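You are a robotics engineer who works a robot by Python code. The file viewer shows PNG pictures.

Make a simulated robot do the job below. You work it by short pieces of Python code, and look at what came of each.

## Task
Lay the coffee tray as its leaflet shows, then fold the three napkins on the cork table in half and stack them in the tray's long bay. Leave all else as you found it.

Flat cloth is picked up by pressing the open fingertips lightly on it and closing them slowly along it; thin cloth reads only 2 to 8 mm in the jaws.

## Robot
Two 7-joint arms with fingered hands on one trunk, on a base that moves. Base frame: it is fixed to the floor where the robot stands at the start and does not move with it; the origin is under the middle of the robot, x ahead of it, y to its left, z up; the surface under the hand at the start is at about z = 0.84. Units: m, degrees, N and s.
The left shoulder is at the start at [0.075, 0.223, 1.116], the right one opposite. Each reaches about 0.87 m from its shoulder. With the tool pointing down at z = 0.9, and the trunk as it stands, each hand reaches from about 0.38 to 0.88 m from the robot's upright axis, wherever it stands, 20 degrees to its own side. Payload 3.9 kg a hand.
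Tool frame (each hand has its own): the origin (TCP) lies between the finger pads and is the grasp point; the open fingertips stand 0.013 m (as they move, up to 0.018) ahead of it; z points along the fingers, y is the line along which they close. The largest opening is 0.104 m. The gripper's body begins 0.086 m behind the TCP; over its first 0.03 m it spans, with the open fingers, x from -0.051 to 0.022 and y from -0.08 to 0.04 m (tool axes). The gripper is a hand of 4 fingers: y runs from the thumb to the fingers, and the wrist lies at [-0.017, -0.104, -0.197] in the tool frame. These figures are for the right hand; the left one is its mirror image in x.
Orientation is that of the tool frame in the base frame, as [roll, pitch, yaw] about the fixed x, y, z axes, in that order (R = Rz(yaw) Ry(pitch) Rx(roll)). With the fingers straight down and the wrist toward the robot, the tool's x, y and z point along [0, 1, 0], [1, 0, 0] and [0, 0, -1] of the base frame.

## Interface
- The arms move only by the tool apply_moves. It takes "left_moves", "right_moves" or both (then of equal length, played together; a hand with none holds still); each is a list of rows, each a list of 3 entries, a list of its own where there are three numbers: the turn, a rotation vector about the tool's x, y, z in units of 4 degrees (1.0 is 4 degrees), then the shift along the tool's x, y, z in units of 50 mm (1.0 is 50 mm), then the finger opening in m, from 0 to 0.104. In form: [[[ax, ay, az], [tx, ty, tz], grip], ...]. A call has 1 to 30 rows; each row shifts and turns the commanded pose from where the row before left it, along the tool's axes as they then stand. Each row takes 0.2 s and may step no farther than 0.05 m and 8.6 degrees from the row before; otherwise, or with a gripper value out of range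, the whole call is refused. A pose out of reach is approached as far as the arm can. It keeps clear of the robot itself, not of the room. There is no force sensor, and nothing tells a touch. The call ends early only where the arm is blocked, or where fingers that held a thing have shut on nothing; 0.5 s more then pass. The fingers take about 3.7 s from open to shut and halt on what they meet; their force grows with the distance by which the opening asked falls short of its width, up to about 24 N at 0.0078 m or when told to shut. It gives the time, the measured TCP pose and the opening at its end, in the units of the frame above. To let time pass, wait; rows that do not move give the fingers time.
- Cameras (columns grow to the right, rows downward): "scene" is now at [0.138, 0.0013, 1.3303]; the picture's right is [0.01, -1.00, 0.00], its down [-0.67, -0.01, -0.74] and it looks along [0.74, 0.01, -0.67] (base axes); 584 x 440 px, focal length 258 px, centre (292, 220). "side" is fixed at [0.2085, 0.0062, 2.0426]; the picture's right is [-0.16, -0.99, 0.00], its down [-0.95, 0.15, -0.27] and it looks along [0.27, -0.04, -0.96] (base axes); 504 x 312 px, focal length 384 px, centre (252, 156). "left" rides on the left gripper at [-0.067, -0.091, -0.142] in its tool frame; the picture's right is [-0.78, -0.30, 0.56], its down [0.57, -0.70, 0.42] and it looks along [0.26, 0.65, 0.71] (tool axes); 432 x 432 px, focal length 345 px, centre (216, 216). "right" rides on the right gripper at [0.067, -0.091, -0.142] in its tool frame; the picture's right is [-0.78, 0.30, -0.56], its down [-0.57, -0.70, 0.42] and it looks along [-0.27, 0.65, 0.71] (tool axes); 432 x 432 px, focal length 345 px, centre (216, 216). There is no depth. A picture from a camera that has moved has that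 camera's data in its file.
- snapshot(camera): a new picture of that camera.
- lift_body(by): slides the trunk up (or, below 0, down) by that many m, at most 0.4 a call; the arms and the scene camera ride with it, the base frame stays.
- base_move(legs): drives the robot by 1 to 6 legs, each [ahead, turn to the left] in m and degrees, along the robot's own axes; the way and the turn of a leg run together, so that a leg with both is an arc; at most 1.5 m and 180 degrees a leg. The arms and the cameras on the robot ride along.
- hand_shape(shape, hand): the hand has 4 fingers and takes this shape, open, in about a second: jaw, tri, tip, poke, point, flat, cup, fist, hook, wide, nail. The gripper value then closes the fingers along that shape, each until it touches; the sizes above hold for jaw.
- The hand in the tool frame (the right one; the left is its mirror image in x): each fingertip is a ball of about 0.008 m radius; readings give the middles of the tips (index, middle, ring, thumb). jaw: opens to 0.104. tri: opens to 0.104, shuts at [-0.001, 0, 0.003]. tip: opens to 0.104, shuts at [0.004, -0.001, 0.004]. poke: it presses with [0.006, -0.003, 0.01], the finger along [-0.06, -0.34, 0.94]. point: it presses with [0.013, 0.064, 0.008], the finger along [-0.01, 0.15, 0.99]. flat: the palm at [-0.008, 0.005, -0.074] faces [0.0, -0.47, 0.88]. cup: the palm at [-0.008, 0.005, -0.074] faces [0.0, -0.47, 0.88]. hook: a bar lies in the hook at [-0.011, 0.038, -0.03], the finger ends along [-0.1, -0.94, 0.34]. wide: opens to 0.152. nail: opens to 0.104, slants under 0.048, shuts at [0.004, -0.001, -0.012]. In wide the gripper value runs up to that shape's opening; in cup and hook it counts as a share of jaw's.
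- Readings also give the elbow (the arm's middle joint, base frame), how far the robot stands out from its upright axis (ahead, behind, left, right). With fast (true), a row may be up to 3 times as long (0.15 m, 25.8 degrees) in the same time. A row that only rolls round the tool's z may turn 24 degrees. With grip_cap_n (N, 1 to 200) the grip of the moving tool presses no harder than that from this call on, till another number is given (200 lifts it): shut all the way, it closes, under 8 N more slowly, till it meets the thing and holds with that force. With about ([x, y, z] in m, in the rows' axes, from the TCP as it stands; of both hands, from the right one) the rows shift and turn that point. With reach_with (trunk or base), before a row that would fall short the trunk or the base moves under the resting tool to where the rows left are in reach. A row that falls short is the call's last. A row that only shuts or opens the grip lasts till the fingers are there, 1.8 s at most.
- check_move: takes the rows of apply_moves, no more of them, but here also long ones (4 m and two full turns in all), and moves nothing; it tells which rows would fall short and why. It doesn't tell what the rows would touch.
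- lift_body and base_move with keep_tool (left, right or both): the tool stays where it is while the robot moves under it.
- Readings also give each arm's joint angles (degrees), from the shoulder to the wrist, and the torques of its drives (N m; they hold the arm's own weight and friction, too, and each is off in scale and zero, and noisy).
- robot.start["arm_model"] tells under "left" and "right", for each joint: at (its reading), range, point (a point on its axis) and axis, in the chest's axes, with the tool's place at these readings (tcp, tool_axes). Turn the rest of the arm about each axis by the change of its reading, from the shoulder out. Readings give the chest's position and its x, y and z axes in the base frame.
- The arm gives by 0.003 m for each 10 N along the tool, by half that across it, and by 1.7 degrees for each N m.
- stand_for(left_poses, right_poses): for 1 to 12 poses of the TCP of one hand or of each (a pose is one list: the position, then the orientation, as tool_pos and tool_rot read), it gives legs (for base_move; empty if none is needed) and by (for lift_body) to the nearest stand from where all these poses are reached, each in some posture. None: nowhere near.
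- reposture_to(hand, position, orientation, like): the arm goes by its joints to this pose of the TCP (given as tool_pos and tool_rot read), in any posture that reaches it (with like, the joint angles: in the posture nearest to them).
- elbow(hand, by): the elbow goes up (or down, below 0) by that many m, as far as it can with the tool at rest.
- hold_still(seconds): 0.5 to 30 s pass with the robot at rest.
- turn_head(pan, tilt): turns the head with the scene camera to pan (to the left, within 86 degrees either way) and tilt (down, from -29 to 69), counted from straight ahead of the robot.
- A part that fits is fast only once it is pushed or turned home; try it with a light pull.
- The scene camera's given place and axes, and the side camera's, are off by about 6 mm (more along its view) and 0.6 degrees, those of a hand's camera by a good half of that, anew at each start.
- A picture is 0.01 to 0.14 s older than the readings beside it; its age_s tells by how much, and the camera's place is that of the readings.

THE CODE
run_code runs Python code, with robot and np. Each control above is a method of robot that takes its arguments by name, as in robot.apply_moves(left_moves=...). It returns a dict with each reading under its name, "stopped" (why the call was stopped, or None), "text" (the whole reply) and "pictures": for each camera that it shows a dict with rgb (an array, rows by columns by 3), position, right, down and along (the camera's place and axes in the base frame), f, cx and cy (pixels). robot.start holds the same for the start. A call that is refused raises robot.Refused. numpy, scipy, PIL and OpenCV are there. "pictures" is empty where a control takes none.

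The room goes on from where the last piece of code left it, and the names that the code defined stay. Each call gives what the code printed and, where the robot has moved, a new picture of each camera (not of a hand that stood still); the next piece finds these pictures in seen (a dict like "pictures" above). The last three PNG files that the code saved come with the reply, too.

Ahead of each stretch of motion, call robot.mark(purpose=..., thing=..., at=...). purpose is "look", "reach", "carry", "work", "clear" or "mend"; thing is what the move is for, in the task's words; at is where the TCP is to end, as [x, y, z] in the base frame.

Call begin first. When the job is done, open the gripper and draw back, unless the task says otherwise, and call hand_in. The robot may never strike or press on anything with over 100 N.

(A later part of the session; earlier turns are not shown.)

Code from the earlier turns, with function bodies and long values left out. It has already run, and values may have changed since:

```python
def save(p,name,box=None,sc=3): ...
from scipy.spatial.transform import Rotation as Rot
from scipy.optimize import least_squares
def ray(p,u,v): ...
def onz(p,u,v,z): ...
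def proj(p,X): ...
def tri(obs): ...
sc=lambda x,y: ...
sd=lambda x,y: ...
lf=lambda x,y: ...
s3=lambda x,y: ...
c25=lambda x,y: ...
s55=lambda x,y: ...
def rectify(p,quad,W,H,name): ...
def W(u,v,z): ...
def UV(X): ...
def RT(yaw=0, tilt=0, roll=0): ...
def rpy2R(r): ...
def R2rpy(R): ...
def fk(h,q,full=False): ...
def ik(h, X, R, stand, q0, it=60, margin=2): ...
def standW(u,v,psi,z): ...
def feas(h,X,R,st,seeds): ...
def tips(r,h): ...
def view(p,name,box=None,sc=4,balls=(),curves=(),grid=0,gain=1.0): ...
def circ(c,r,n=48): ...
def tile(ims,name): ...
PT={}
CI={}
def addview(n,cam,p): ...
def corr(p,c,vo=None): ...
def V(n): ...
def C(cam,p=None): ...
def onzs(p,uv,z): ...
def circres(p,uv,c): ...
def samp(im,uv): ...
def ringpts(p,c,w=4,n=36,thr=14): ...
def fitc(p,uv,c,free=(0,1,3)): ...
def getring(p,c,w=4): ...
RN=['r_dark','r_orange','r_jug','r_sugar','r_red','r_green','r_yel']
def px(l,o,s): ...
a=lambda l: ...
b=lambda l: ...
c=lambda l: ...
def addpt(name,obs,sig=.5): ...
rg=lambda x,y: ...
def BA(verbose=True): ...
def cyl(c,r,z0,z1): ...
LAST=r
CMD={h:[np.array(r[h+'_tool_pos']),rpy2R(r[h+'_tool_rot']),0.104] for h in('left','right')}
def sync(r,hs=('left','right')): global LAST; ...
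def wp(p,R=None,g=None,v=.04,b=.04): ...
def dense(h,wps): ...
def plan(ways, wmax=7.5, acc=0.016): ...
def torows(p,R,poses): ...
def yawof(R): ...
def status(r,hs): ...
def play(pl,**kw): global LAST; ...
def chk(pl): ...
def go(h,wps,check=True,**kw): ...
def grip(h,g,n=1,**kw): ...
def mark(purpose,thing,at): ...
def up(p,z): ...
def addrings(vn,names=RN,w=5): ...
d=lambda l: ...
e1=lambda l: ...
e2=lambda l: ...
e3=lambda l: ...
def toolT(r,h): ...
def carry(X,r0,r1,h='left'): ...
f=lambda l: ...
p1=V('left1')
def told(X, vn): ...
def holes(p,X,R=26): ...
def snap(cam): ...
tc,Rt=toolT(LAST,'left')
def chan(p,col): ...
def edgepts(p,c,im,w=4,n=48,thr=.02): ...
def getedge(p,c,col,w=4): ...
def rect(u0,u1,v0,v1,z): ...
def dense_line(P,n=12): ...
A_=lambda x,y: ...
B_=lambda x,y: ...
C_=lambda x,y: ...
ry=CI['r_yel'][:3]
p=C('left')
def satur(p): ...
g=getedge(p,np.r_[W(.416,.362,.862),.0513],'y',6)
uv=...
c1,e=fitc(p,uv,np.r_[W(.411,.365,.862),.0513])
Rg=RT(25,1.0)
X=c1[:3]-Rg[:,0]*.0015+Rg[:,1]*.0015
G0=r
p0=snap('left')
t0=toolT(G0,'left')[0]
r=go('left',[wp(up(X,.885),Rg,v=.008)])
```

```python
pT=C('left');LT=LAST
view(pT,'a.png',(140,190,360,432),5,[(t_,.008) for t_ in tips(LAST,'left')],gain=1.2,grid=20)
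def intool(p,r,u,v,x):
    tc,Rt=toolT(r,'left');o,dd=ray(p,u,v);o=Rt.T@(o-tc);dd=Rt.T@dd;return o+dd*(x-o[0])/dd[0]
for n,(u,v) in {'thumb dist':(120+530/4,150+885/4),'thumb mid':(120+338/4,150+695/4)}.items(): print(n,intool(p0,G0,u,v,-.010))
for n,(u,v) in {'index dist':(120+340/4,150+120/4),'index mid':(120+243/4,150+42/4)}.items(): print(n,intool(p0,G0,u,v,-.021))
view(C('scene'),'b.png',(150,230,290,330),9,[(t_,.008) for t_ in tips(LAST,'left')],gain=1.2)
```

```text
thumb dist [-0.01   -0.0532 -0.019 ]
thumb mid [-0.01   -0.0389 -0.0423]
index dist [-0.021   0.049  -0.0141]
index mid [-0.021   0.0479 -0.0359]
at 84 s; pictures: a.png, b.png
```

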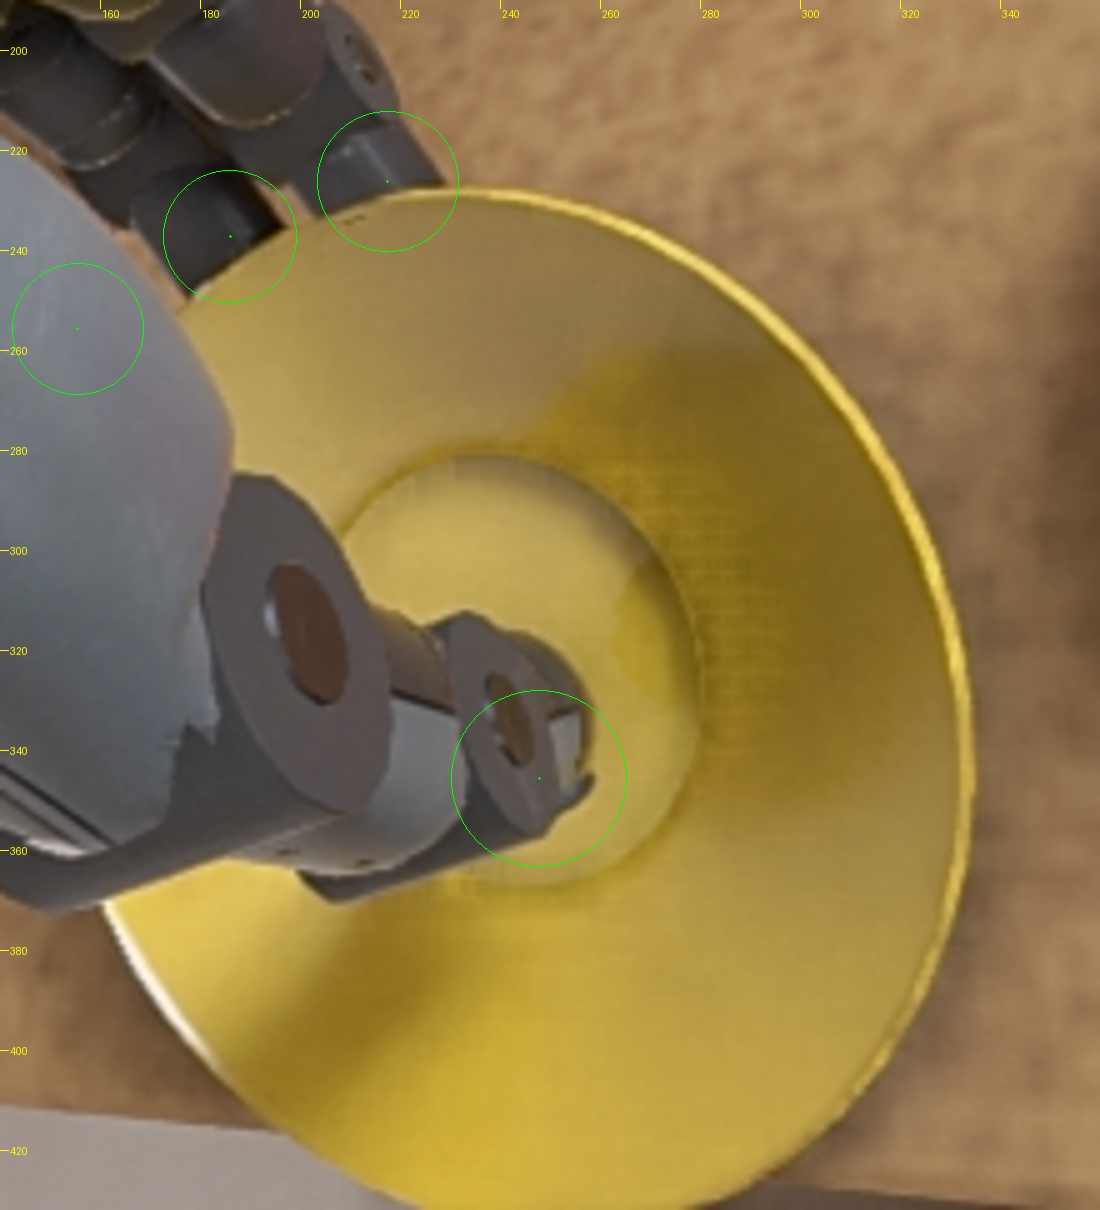

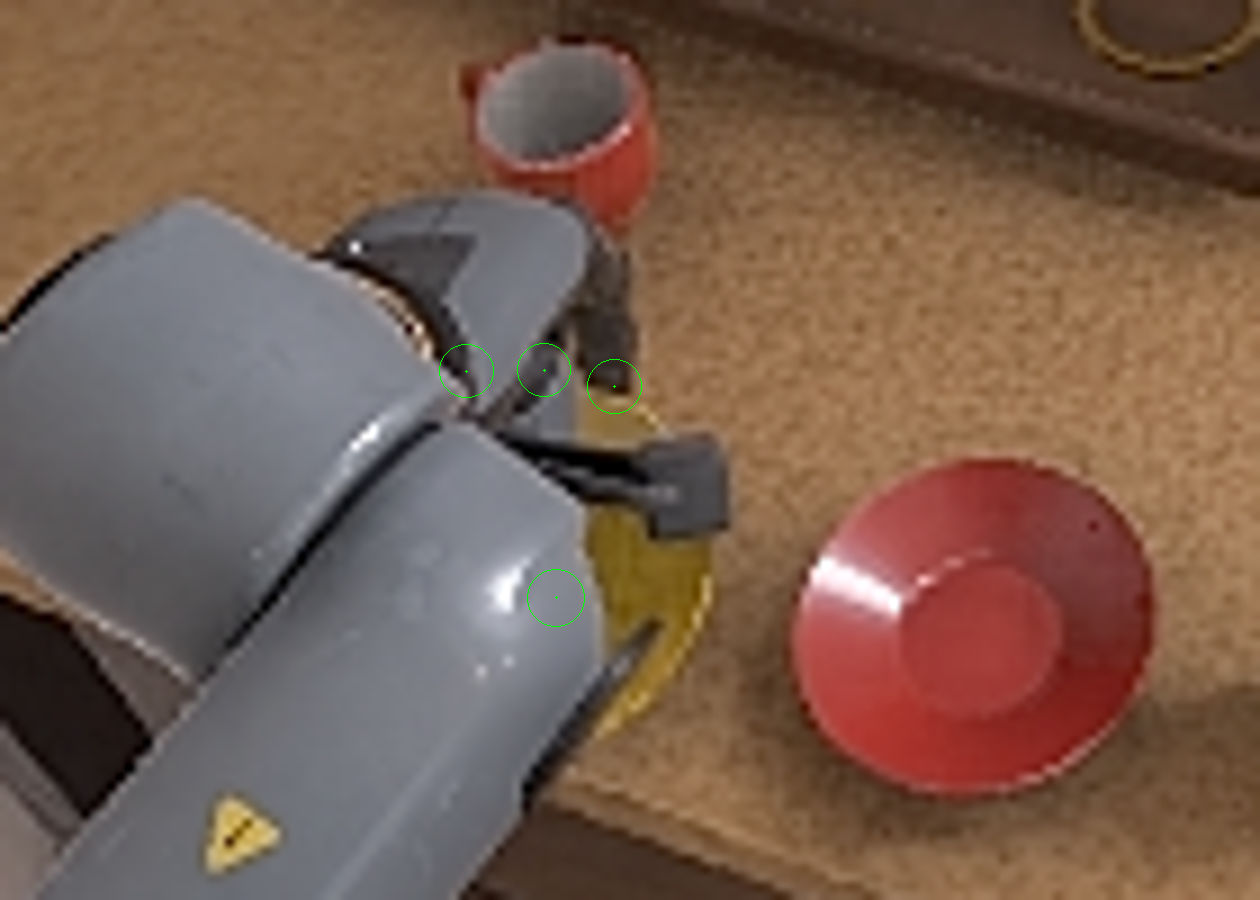

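```python
def fit3d(p,uv,c0,r):
    def mk(x):
        Rn=Rot.from_rotvec([x[3],x[4],0]).as_matrix();return x[:3],Rn
    def f(x):
        c,Rn=mk(x);q=dict(p)
        for k in('right','down','along'): q[k]=Rn.T@p[k]
        q['position']=Rn.T@(p['position']-c)
        return circres(q,uv,np.array([0,0,0,r]))
    out=[]
    for t in([0,0],[.4,0],[-.4,0],[0,.4],[0,-.4]):
        s=least_squares(f,np.r_[c0,t],x_scale=[1e-3]*3+[.02]*2);c,Rn=mk(s.x)
        if not any(np.linalg.norm(Rn[:,2]-o[1])<.02 for o in out): out.append((c,Rn[:,2],np.sqrt(np.mean(s.fun**2))))
    return out
uv=px([(190,297),(300,228),(390,192),(470,186),(580,203),(700,255),(810,345),(895,460),(950,590),(975,750),(962,880),(920,1000),(850,1105),(770,1180),(360,1180),(260,1110),(170,1015),(105,905)],(140,190),5)
for c_,n_,e in fit3d(pT,uv,W(.40,.36,.87),.0513): print(UV(c_),UV(n_),np.degrees(np.arccos(n_[2])),e)
uv0=px([(165,325),(230,245),(400,173),(480,172),(570,200),(650,270),(710,370),(737,490),(730,610),(695,720),(640,820),(575,895),(320,997),(260,993),(200,965),(150,920)],(120,150),4)
for c_,n_,e in fit3d(p0,uv0,t0,.0513): print('at grasp',UV(c_),UV(n_),np.degrees(np.arccos(n_[2])),e)
s=robot.snapshot(camera='left');print(s['text'])
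```

```text
[0.3924 0.3641 0.87  ] [-0.3629 -0.0885  0.9276] 21.9316698684762 0.43263278072755834
[0.397  0.3549 0.8656] [ 0.0053 -0.814   0.5808] 54.4898563410406 0.432605771650587
at grasp [0.41   0.3675 0.8623] [-0.0486 -0.0129  0.9987] 2.880248575484145 0.6599073645566575
taken
at 85 s; pictures: none, as the robot has not moved
```

```python
mark('mend','yellow saucer',W(.40,.365,.86))
c0=CMD['left'][0].copy();yh=RT(25)[:,1];CMD['left'][2]=.06
r=go('left',[wp(c0+yh*.012+[0,0,-.016],Rg,.06,v=.005,b=.003),wp(c0+yh*.028+[0,0,-.016],Rg,.06,v=.006,b=.004),wp(c0+yh*.02+[0,0,.003],Rg,.066,v=.01)]);print(r['left_fingertips'])
p=snap('left')
view(p,'a.png',(140,190,380,432),5,[(t_,.008) for t_ in tips(LAST,'left')],[circ(W(.40,.365,.862),.0513)],gain=1.2,grid=20)
```

```text
left uv [0.4306 0.3725 0.8882] err mm [-0.3 -0.2  0.2] yaw 24.8 rot err 0.3 w 0.0668 elbow [-0.0153  0.3458  1.019 ] q [-32.5, 19.0, 1.0, 134.8, -3.0, -71.0, 38.1]
stopped None t 86.9 chest [0.0148 0.0308 1.2608]
[[-0.01, 0.0412, 0.0044], [0.0107, 0.0403, 0.0041], [0.0336, 0.04, 0.0017], [0.0016, -0.0405, 0.0035]]
at 87 s; pictures: scene, left, side, a.png
```

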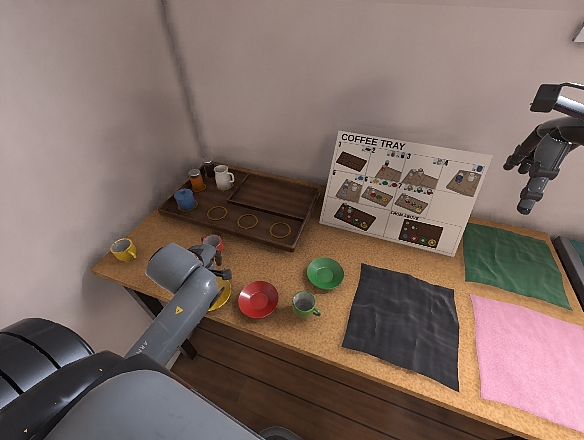

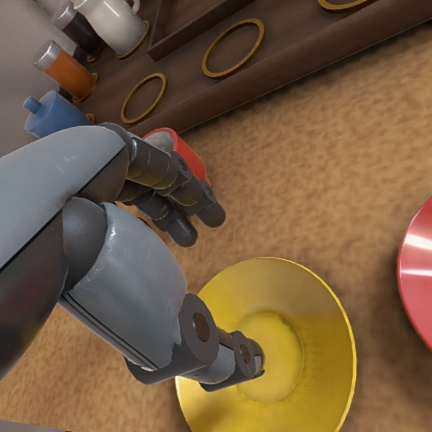

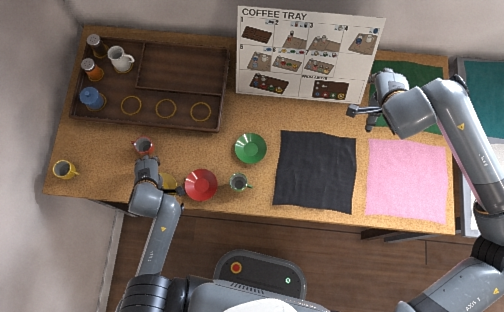

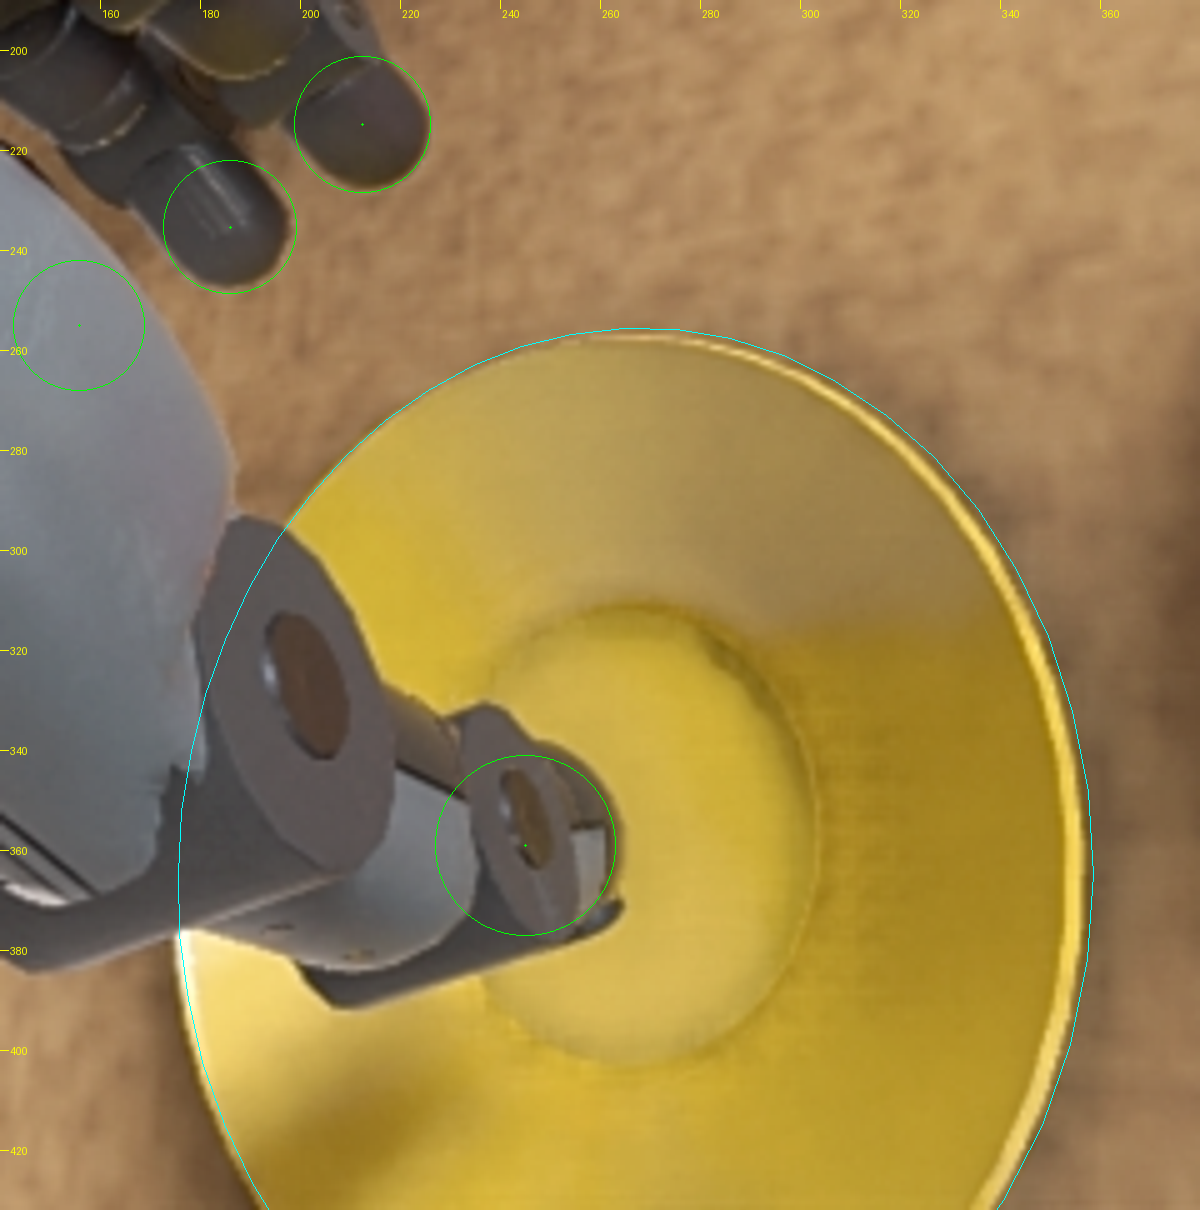

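```python
Rg=RT(25,4.5);sc_=W(.3995,.366,0);X=sc_-Rg[:,0]*.002+yh*.001
r=go('left',[wp(up(X,.893),Rg,.12,v=.005,b=.002),wp(up(X,.87),Rg,.12,v=.006,b=.002),wp(up(X,.858),Rg,.116,v=.006)]);print(r['left_fingertips'],r['left_joint torques'])
r=grip('left',0.084,1,grip_cap_n=5);G0=r;print(r['left_fingertips'],r['left_joint torques'])
p0=snap('left');t0=toolT(G0,'left')[0]
try:
    r=go('left',[wp(up(X,.868),Rg,v=.003)]);print(r['left_fingertips'],r['left_joint torques'])
except RuntimeError: pass
p1=snap('left')
tile([view(q,None,(130,160,340,432),3.6,[(t_,.008) for t_ in tips(rr,'left')],gain=1.2,grid=20) for q,rr in((p0,G0),(p1,LAST))],'a.png')
```

```text
left uv [0.4005 0.3647 0.8576] err mm [-0.8  0.1 -0.4] yaw 24.9 rot err 0.1 w 0.1172 elbow [-0.0607  0.3181  1.0359] q [-41.5, 14.2, -3.3, 133.7, -12.6, -58.2, 40.2]
stopped None t 89.9 chest [0.0148 0.0308 1.2608]
[[-0.0135, 0.0631, 0.0004], [0.0114, 0.0656, 0.0008], [0.035, 0.0655, -0.0031], [-0.0008, -0.0622, -0.0008]] [-1.38, 1.61, 3.6, 7.41, -1.23, 0.42, -0.04]
left uv [0.4008 0.3644 0.858 ] err mm [-0.5 -0.2  0. ] yaw 24.9 rot err 0.2 w 0.0939 elbow [-0.0606  0.3181  1.0351] q [-41.5, 14.1, -3.3, 133.7, -12.6, -58.3, 40.2]
stopped None t 91.0 chest [0.0146 0.0307 1.2608]
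[[-0.0116, 0.0558, 0.0049], [0.011, 0.0572, 0.004], [0.034, 0.0516, -0.0002], [0.0, -0.0587, 0.0011]] [-0.6, 1.55, 3.34, 6.7, -1.27, 0.51, 0.03]
left uv [0.4011 0.3646 0.8676] err mm [-0.1 -0.  -0.4] yaw 24.9 rot err 0.1 w 0.0991 elbow [-0.0602  0.3201  1.0361] q [-41.4, 14.5, -3.0, 135.4, -11.9, -60.0, 39.8]
stopped None t 92.2 chest [0.015  0.0309 1.2608]
[[-0.0116, 0.0558, 0.0049], [0.0099, 0.056, 0.0042], [0.034, 0.0516, -0.0002], [0.0004, -0.0592, 0.0021]] [-0.17, 2.28, 4.15, 8.07, -1.23, 0.43, -0.03]
at 92 s; pictures: scene, left, side, a.png
```

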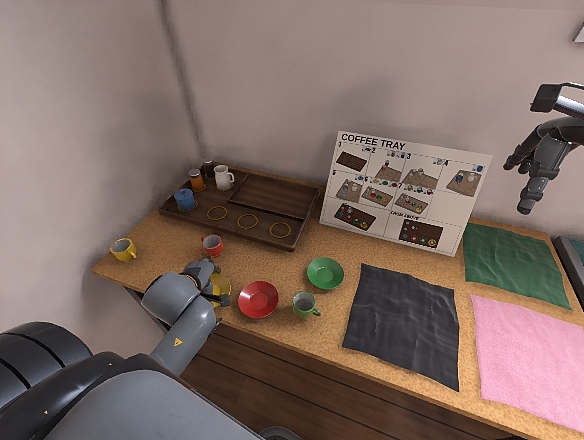

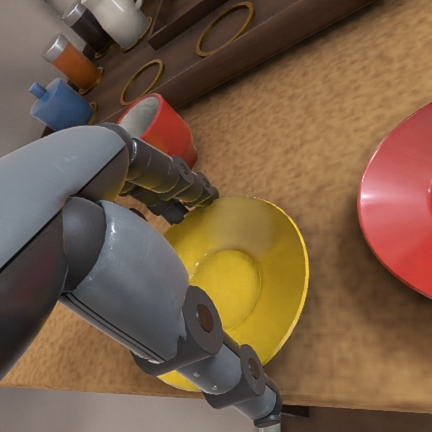

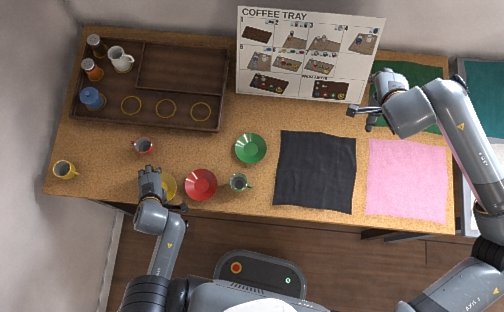

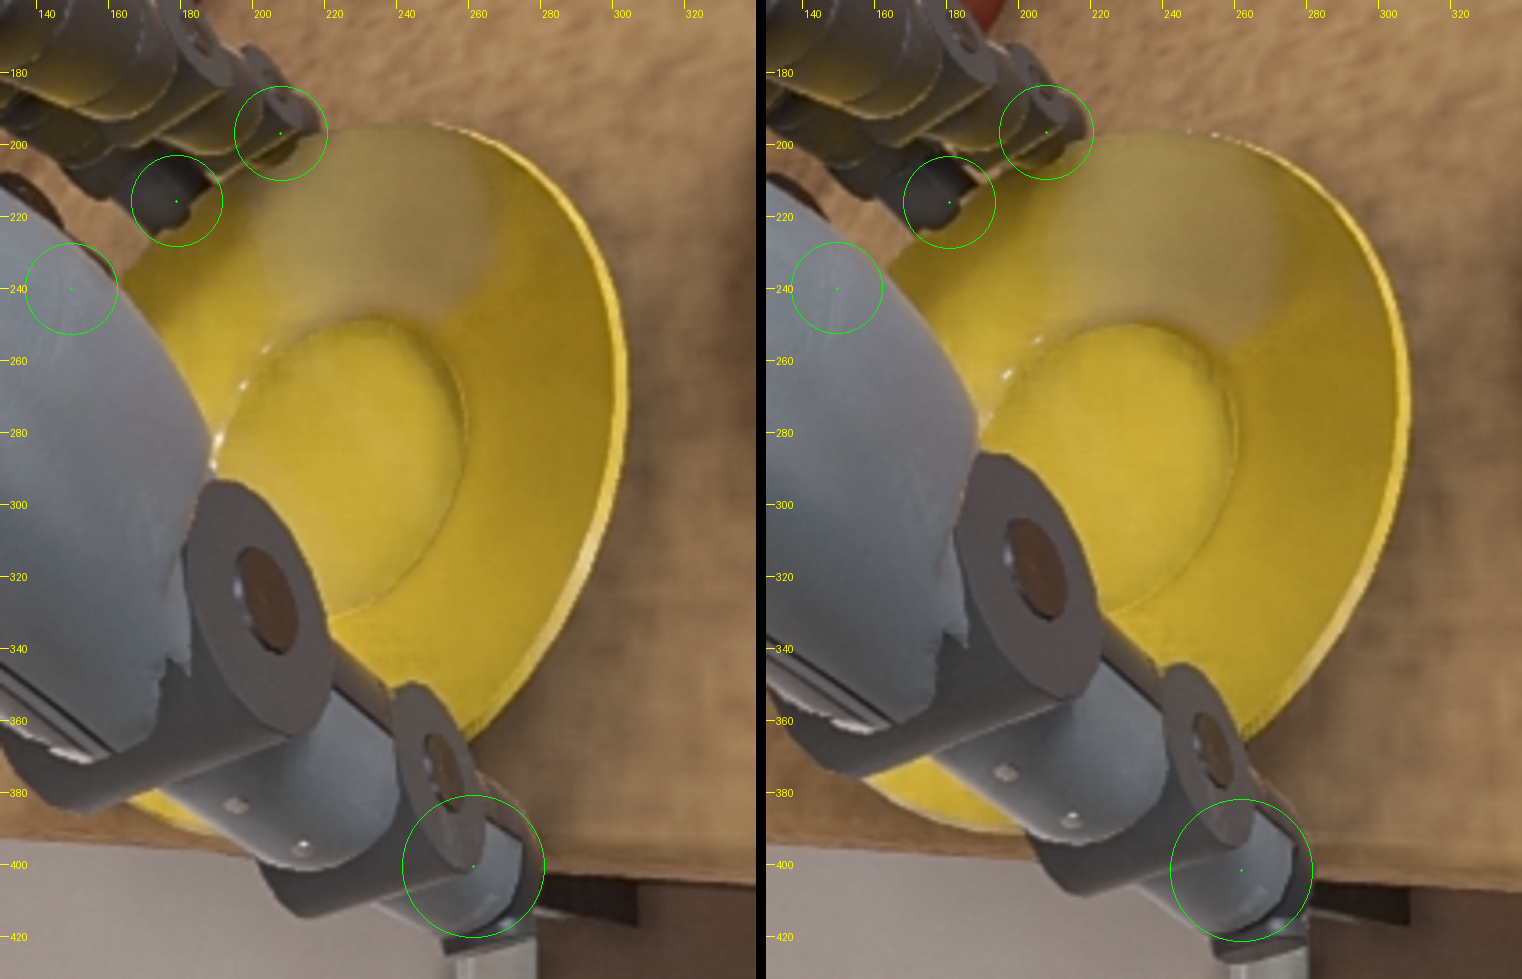

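```python
ua=px([(125,270),(200,190),(340,132),(420,122),(500,143),(570,205),(615,300),(629,400),(615,520),(575,620),(520,700),(470,742),(205,835),(160,822),(125,797)],(130,160),3.6)
ub=px(np.array([(890,265),(965,192),(1105,140),(1190,130),(1270,148),(1345,205),(1395,300),(1411,400),(1398,515),(1358,615),(1300,695),(1250,740),(1015,832),(940,825),(865,780)])-[766,0],(130,160),3.6)
for q,uv,rr in((p0,ua,G0),(p1,ub,LAST)):
    tc,Rt=toolT(rr,'left')
    for c_,n_,e in fit3d(q,uv,tc,.0513):
        if n_[2]>.9: print(UV(c_),UV(n_),np.degrees(np.arccos(n_[2])),e,'tool',Rt.T@(c_-tc),Rt.T@n_)
tile([view(q,None,(130,160,340,432),3.6,[(onzs(q,x,.86)[0],.0005) for x in uv],gain=1.2) for q,uv in((p0,ua),(p1,ub))],'a.png')
```

```text
[0.4    0.3675 0.8602] [-0.0107 -0.0244  0.9996] 1.5248859119721847 0.7399782382183846 tool [ 0.0032  0.0008 -0.0022] [-0.0194  0.0603 -0.998 ]
[0.4005 0.3668 0.8696] [ 0.0293 -0.0948  0.9951] 5.693001967151057 0.7008837427346952 tool [ 0.0023  0.0005 -0.002 ] [-0.1     0.0648 -0.9929]
at 92 s; pictures: a.png
```

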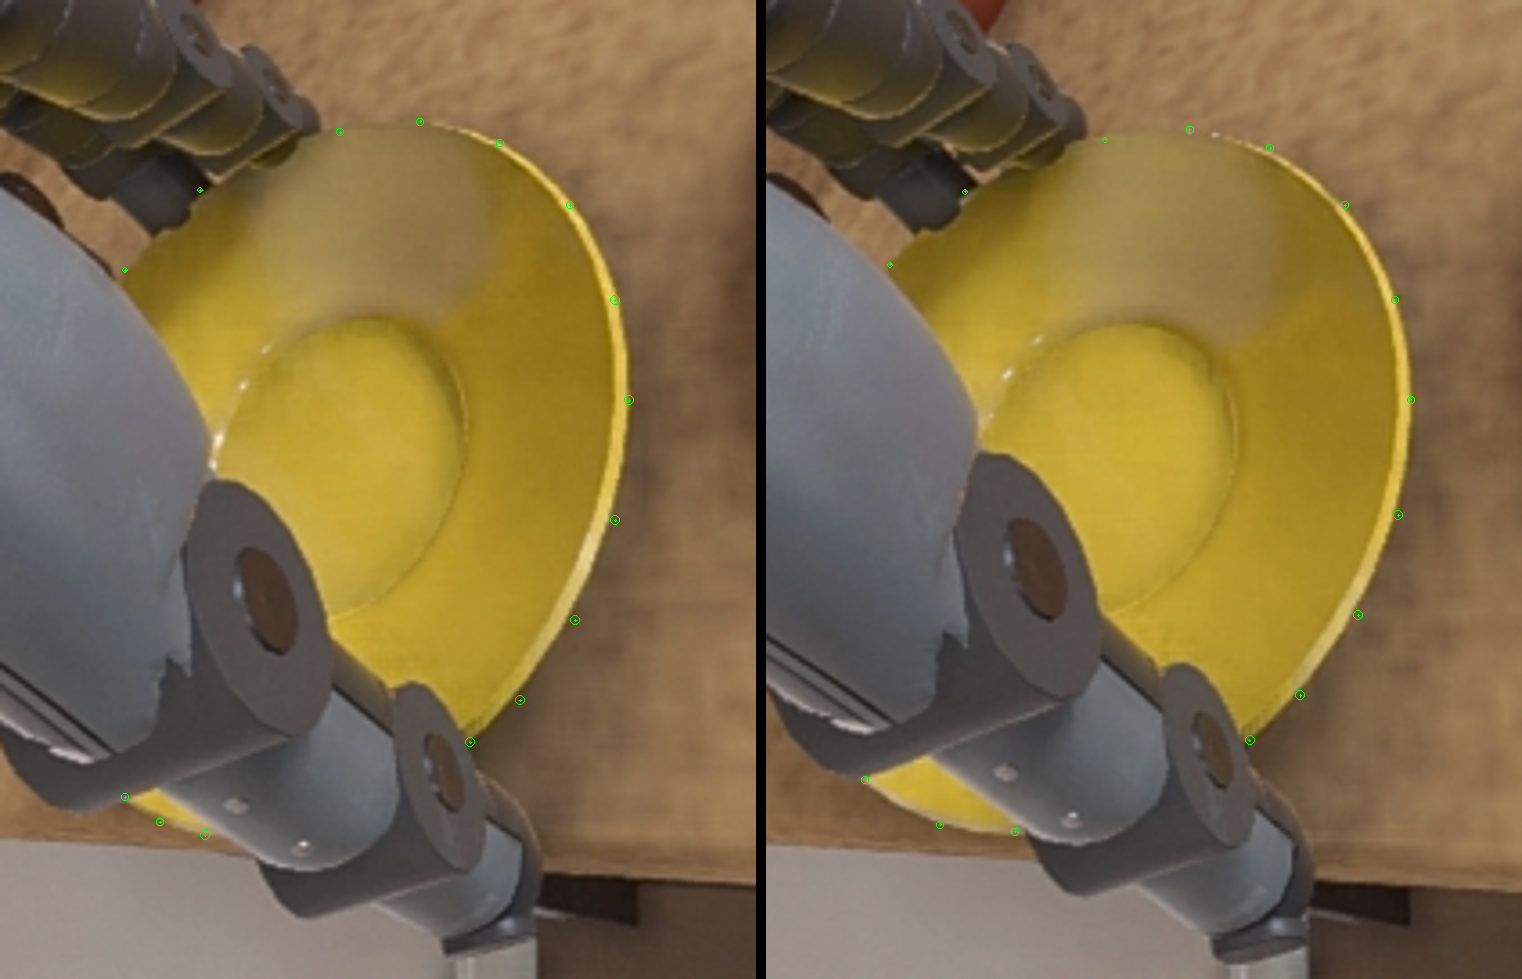

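```python
def levelR(yaw,n_t):
    R=RT(yaw);n=R@np.array(n_t)/np.linalg.norm(n_t);ax=np.cross(n,[0,0,1.]);s=np.linalg.norm(ax)
    return Rot.from_rotvec(ax/s*np.arcsin(s)).as_matrix()@R
n_t=np.array([-.09,.063,-.994]);c_t=np.array([.0023,.0005,-.002])
Rp=levelR(52,n_t);tg=ry-Rp@c_t
mark('carry','yellow saucer',up(tg,.871))
r=go('left',[wp(W(.49,.315,.895),levelR(25,n_t),v=.02,b=.03),wp(W(.58,.285,.91),levelR(35,n_t),v=.022,b=.03),wp(up(tg,.91),Rp,v=.02,b=.015),wp(up(tg,.893),Rp,v=.008)]);print(r['left_fingertips'])
p=snap('left');tc,Rt=toolT(LAST,'left')
view(p,'a.png',(120,150,380,432),4,[(t_,.008) for t_ in tips(LAST,'left')],[circ(tc+Rt@c_t,.0513),circ(ry,.0316)],gain=1.4,grid=20)
```

```text
left uv [0.6694 0.275  0.8928] err mm [ 0.3  0.  -0.2] yaw 52.2 rot err 0.1 w 0.0987 elbow [0.2417 0.2775 1.0001] q [18.1, 12.5, -10.0, 87.3, -21.5, -85.4, 73.5]
stopped None t 96.0 chest [0.0152 0.0308 1.2605]
[[-0.0116, 0.0558, 0.0049], [0.0106, 0.057, 0.0039], [0.034, 0.0516, -0.0002], [0.0004, -0.0592, 0.0021]]
at 96 s; pictures: scene, left, side, a.png
```

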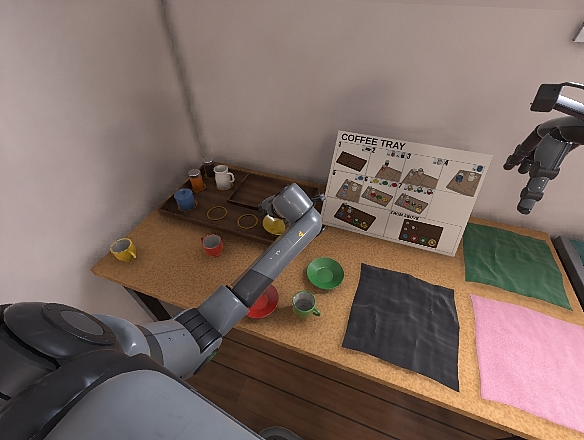

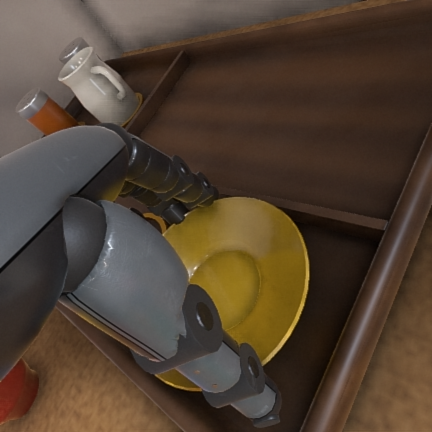

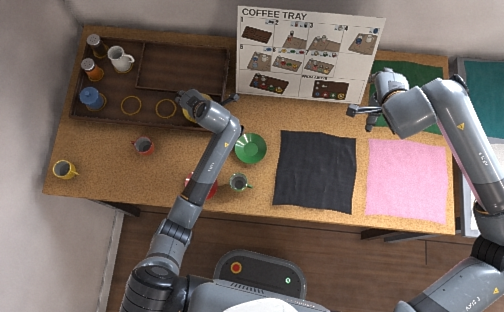

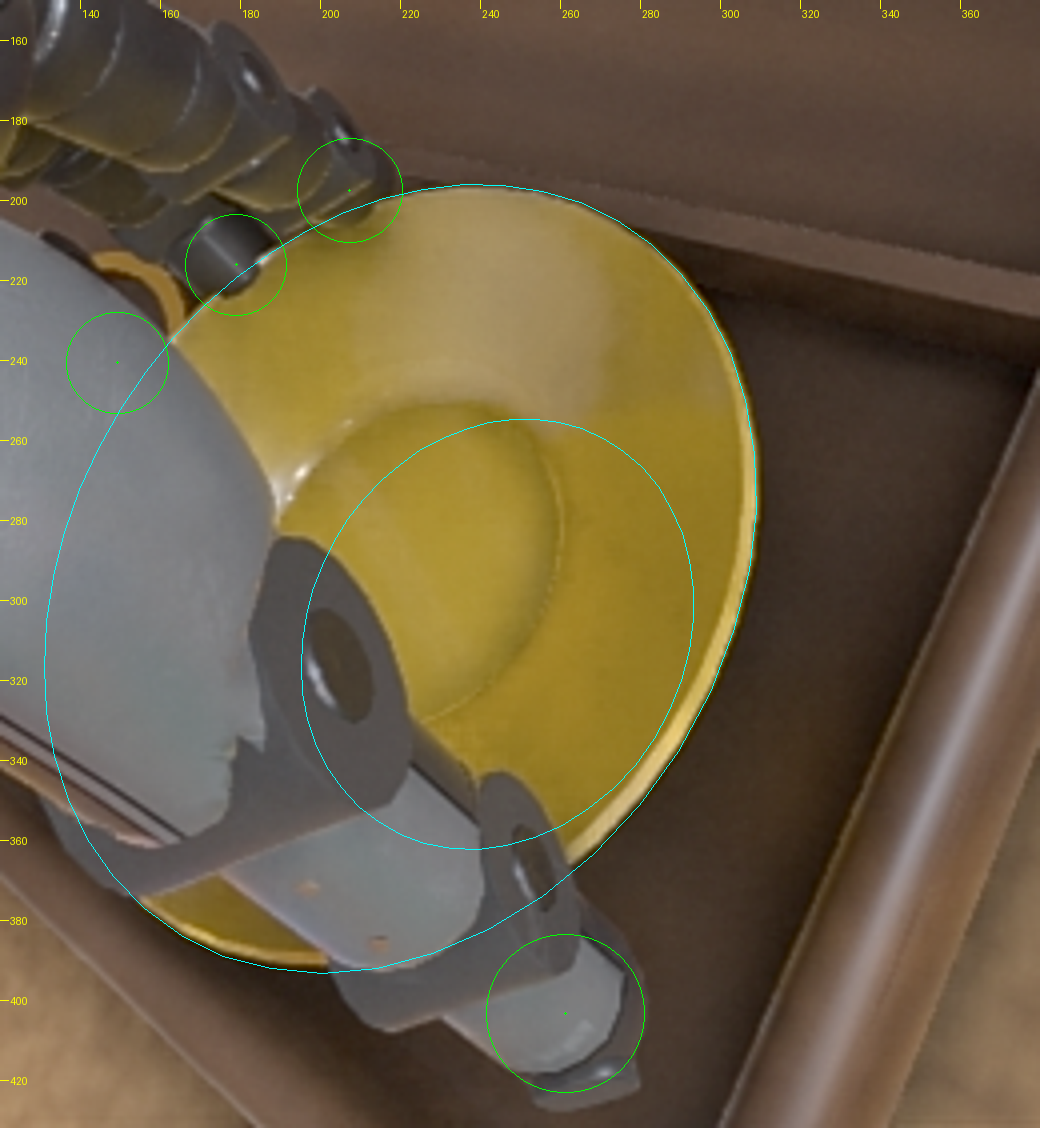

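```python
def line(u0,v0,u1,v1,z): return np.linspace(W(u0,v0,z),W(u1,v1,z),10)
TRAY=[line(.7275,.216,.7287,.504,.870),line(.7325,.216,.7337,.499,.870),line(.61,.216,.902,.216,.868),line(.607,.216,.609,.68,.869),line(.7337,.499,.902,.50,.870),line(.7287,.504,.902,.505,.870),line(.902,.216,.903,.5,.868)]
RC=[circ(CI[k][:3],CI[k][3]) for k in RN]
view(C('left'),'a.png',None,3.2,[],TRAY+RC+cyl(CI['r_jug'],.026,.933,.933),gain=1.6)
tile([view(V('left10'),None,(120,20,340,300),3.2,[],TRAY+RC,gain=1.6),view(V('left12'),None,(60,0,400,160),2.6,[],TRAY+RC,gain=1.6)],'b.png')
```

```text
at 96 s; pictures: a.png, b.png
```

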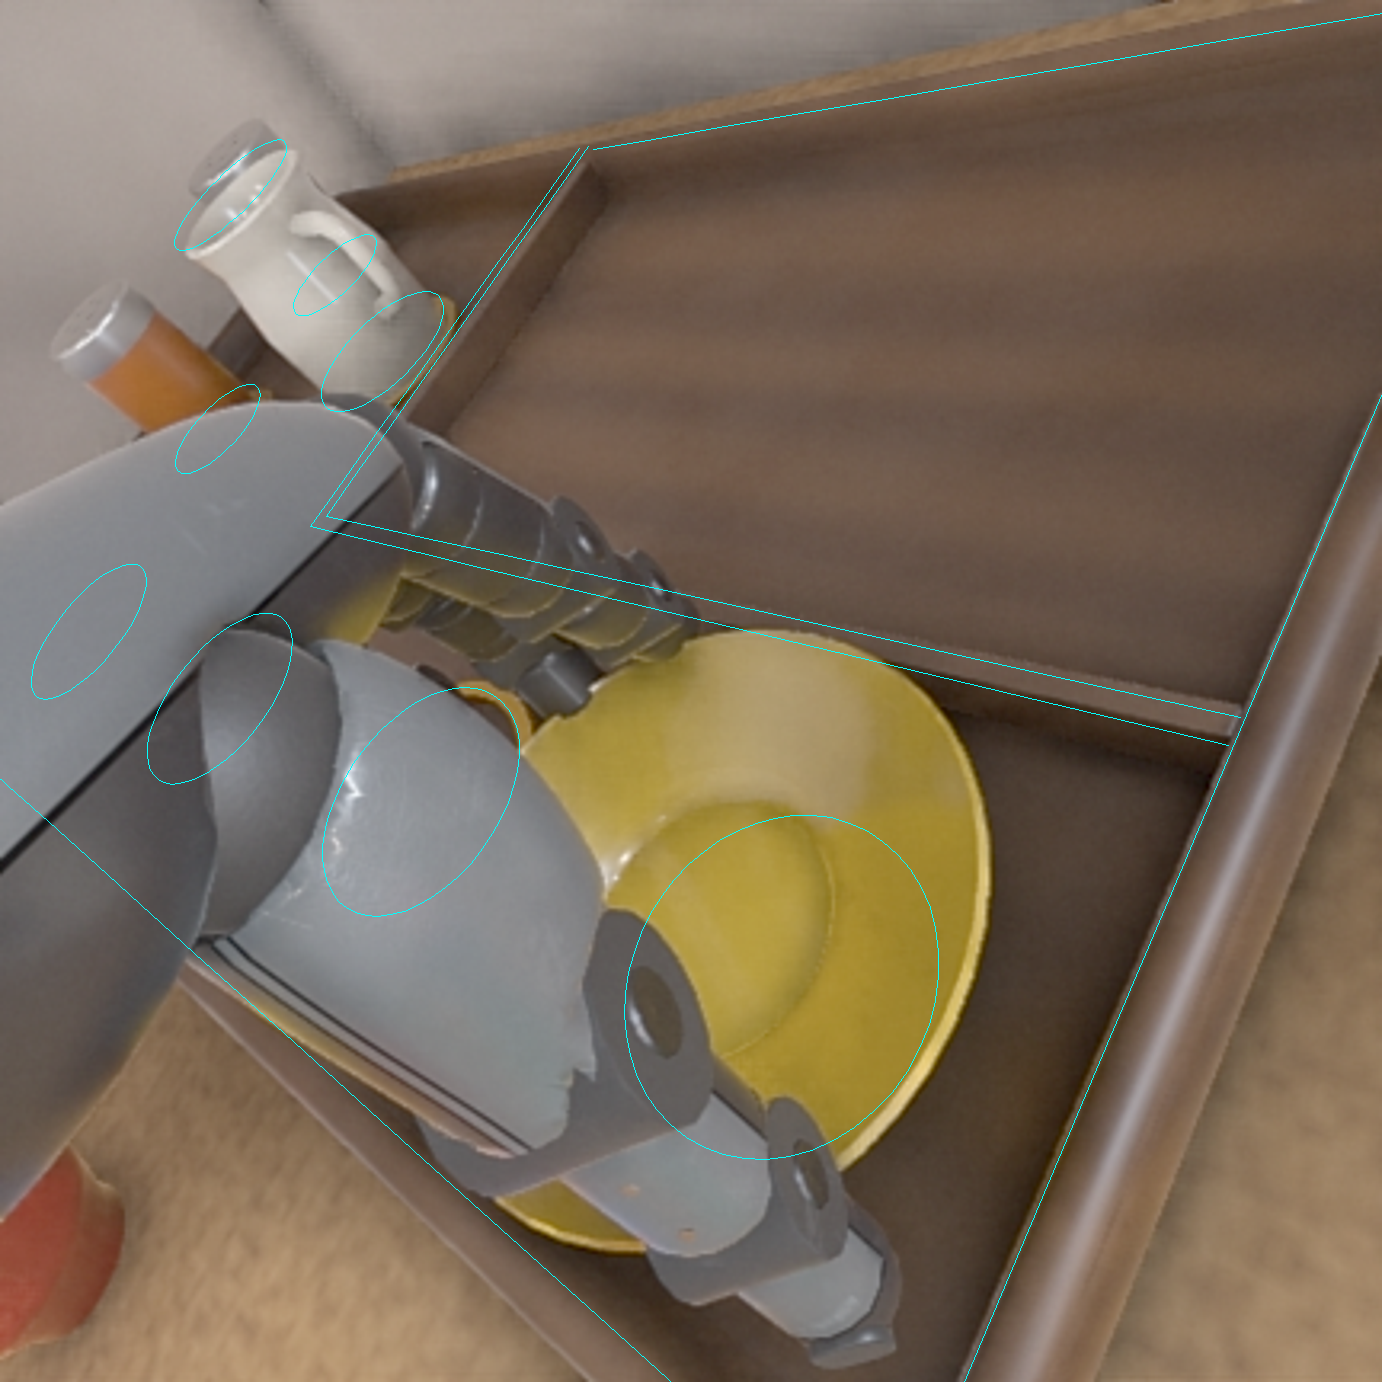

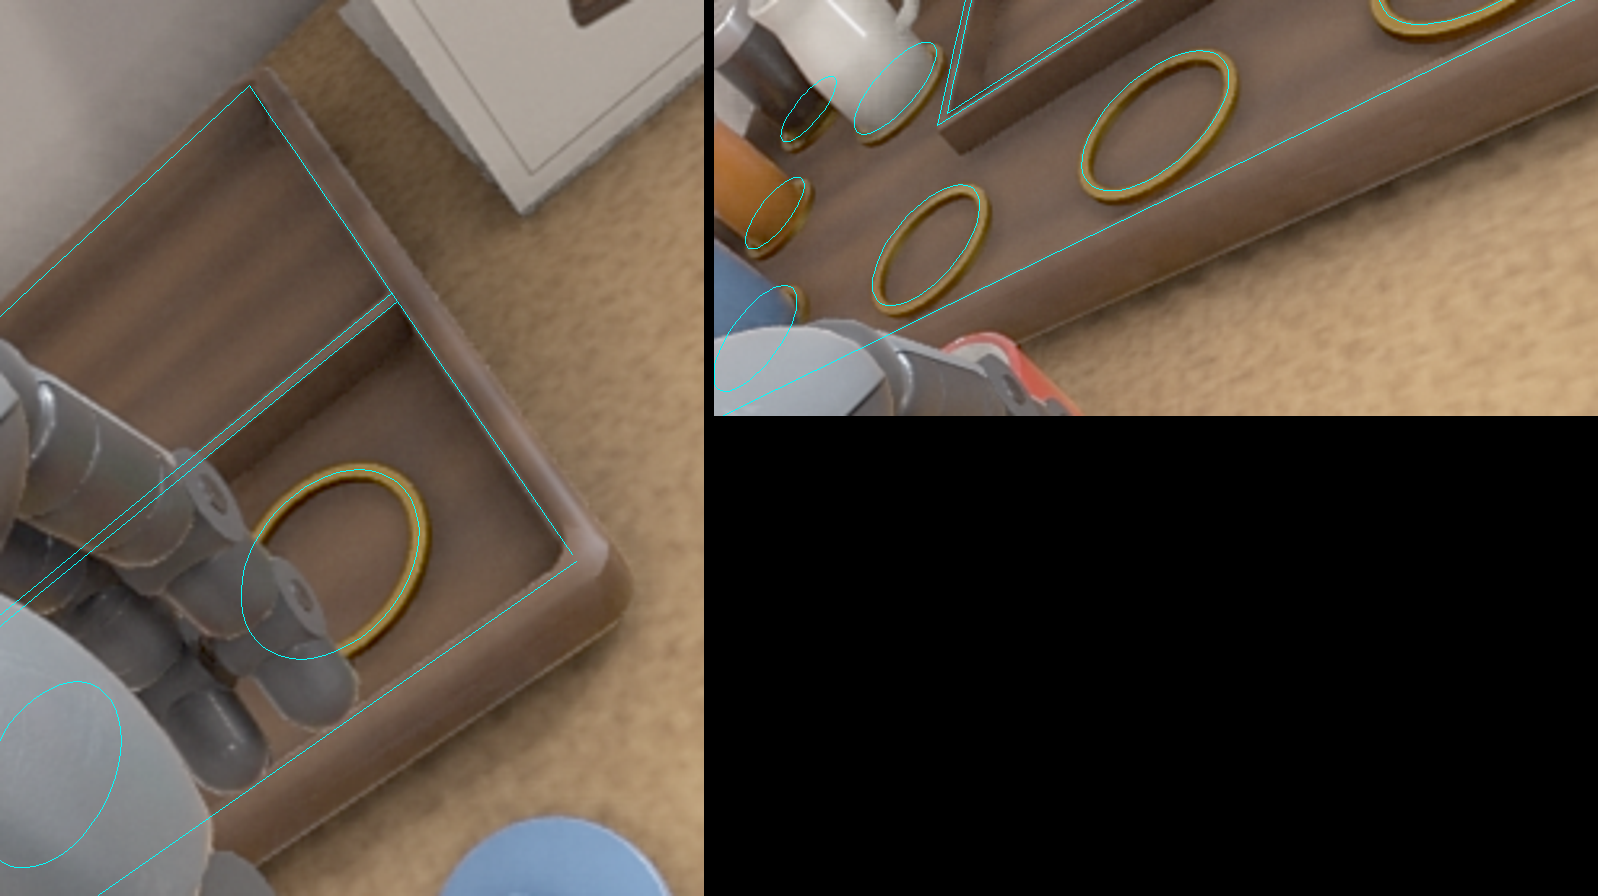

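```python
tg2=tg+W(.0008,-.0005,0)
r=go('left',[wp(up(tg2,.88),Rp,v=.007,b=.002),wp(up(tg2,.8695),Rp,v=.004)]);print(r['left_fingertips'])
p=snap('left');tc,Rt=toolT(LAST,'left')
view(p,'a.png',(120,150,380,432),4,[],[circ(up(ry+W(.0015,-.0005,0),.8725),.0513)]+TRAY,gain=1.4,grid=20)
```

```text
left uv [0.6702 0.2738 0.8715] err mm [ 0.3 -0.6  2. ] yaw 52.2 rot err 0.2 w 0.0985 elbow [0.2392 0.2759 0.999 ] q [17.5, 12.2, -10.6, 84.3, -22.3, -82.2, 75.5]
stopped None t 97.3 chest [0.0143 0.0306 1.2606]
[[-0.012, 0.0564, 0.0032], [0.0106, 0.057, 0.0039], [0.034, 0.0516, -0.0002], [0.0004, -0.0592, 0.0021]]
at 97 s; pictures: scene, left, side, a.png
```

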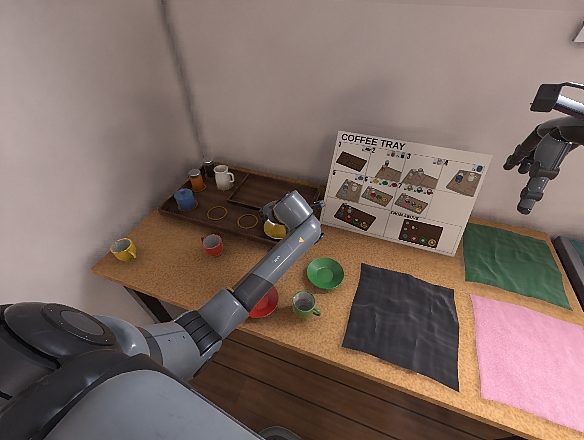

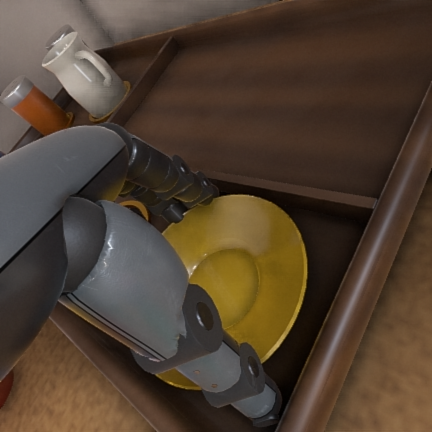

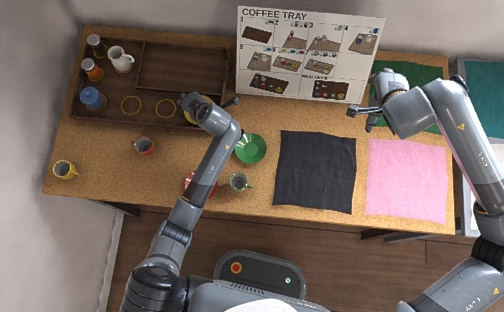

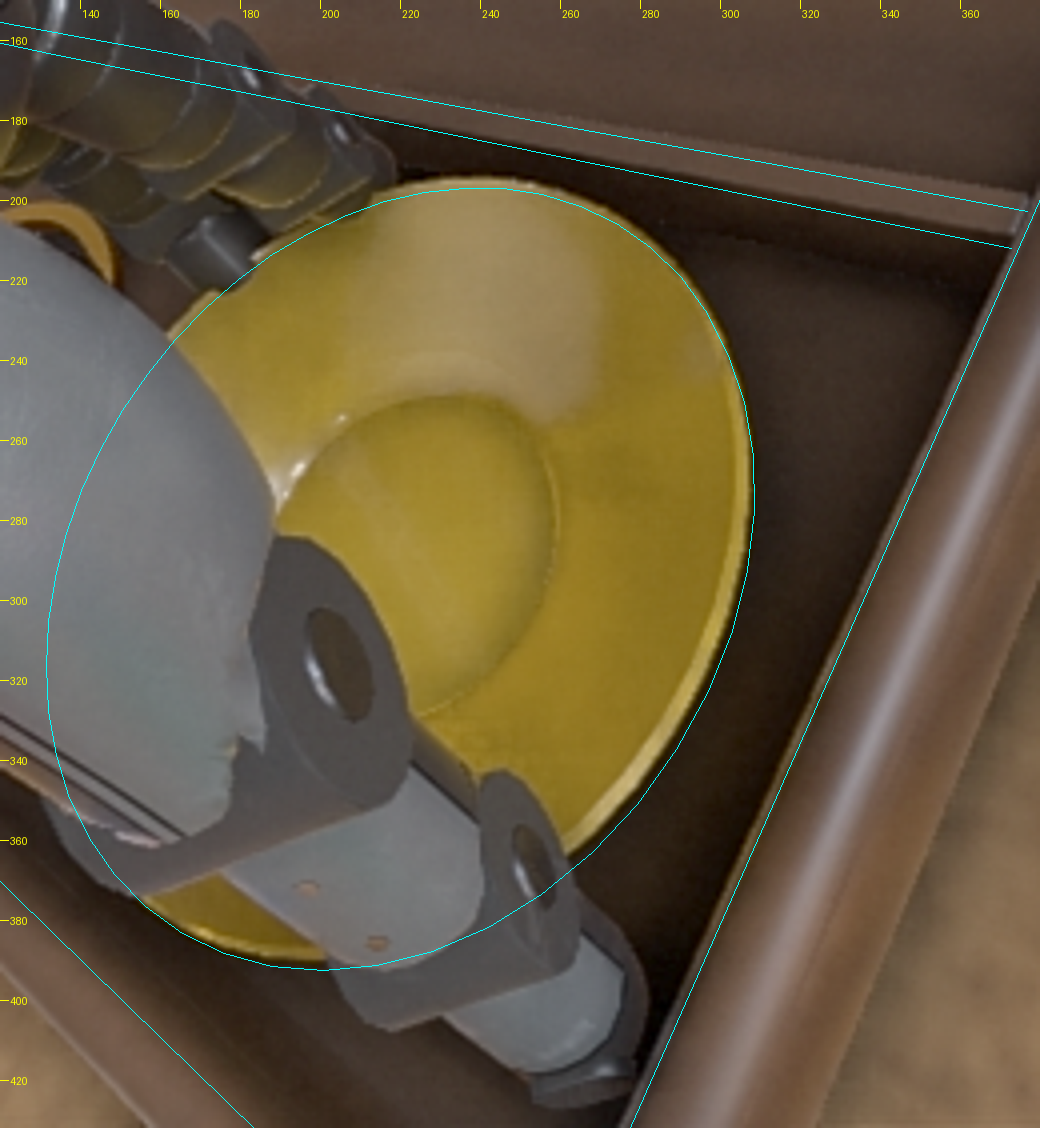

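```python
here=CMD['left'][0].copy();gs=CI['gs'][:3].copy()
mark('clear','yellow saucer',up(here,.91))
r=grip('left',.108);print(r['left_fingertips'])
mark('reach','green saucer',up(gs,.858))
Rg=RT(25,4.5)
r=go('left',[wp(up(here,.915),Rp,.108,v=.012,b=.012),wp(up(gs,.93),Rg,.12,v=.035,b=.02),wp(up(gs,.892),Rg,.12,v=.015)]);print(r['left_fingertips'])
p=snap('left');g=getedge(p,np.r_[gs[:2],.861,.0513],'g',5);print(UV(g[1][:3]),g[1][3],g[2],len(g[0]))
view(p,'a.png',None,3,[],[circ(g[1][:3],g[1][3]),circ(up(ry,.8725),.0513)]+TRAY,gain=1.3)
```

```text
left uv [0.67   0.2744 0.8688] err mm [ 0.1 -0.1 -0.7] yaw 52.2 rot err 0.1 w 0.1044 elbow [0.2381 0.2756 0.9979] q [17.4, 12.1, -10.6, 84.1, -22.2, -82.2, 75.5]
stopped None t 98.4 chest [0.015  0.0309 1.2605]
[[-0.0121, 0.0596, 0.0009], [0.0109, 0.0601, 0.0028], [0.0339, 0.0562, 0.0002], [0.0001, -0.063, 0.0007]]
left uv [0.5577 0.1001 0.8914] err mm [ 0.5  0.4 -0.6] yaw 25.1 rot err 0.2 w 0.1151 elbow [0.1882 0.2769 0.9811] q [8.6, 12.3, -36.1, 106.1, -24.2, -91.4, 68.5]
stopped None t 101.6 chest [0.0149 0.0306 1.2608]
[[-0.0131, 0.0646, 0.0004], [0.0109, 0.0678, -0.0015], [0.0366, 0.0676, -0.0031], [-0.0005, -0.0679, -0.0024]]
[0.5585 0.0977 0.861 ] 0.05133983106227786 0.4921724365110959 31
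at 102 s; pictures: scene, left, side, a.png
```

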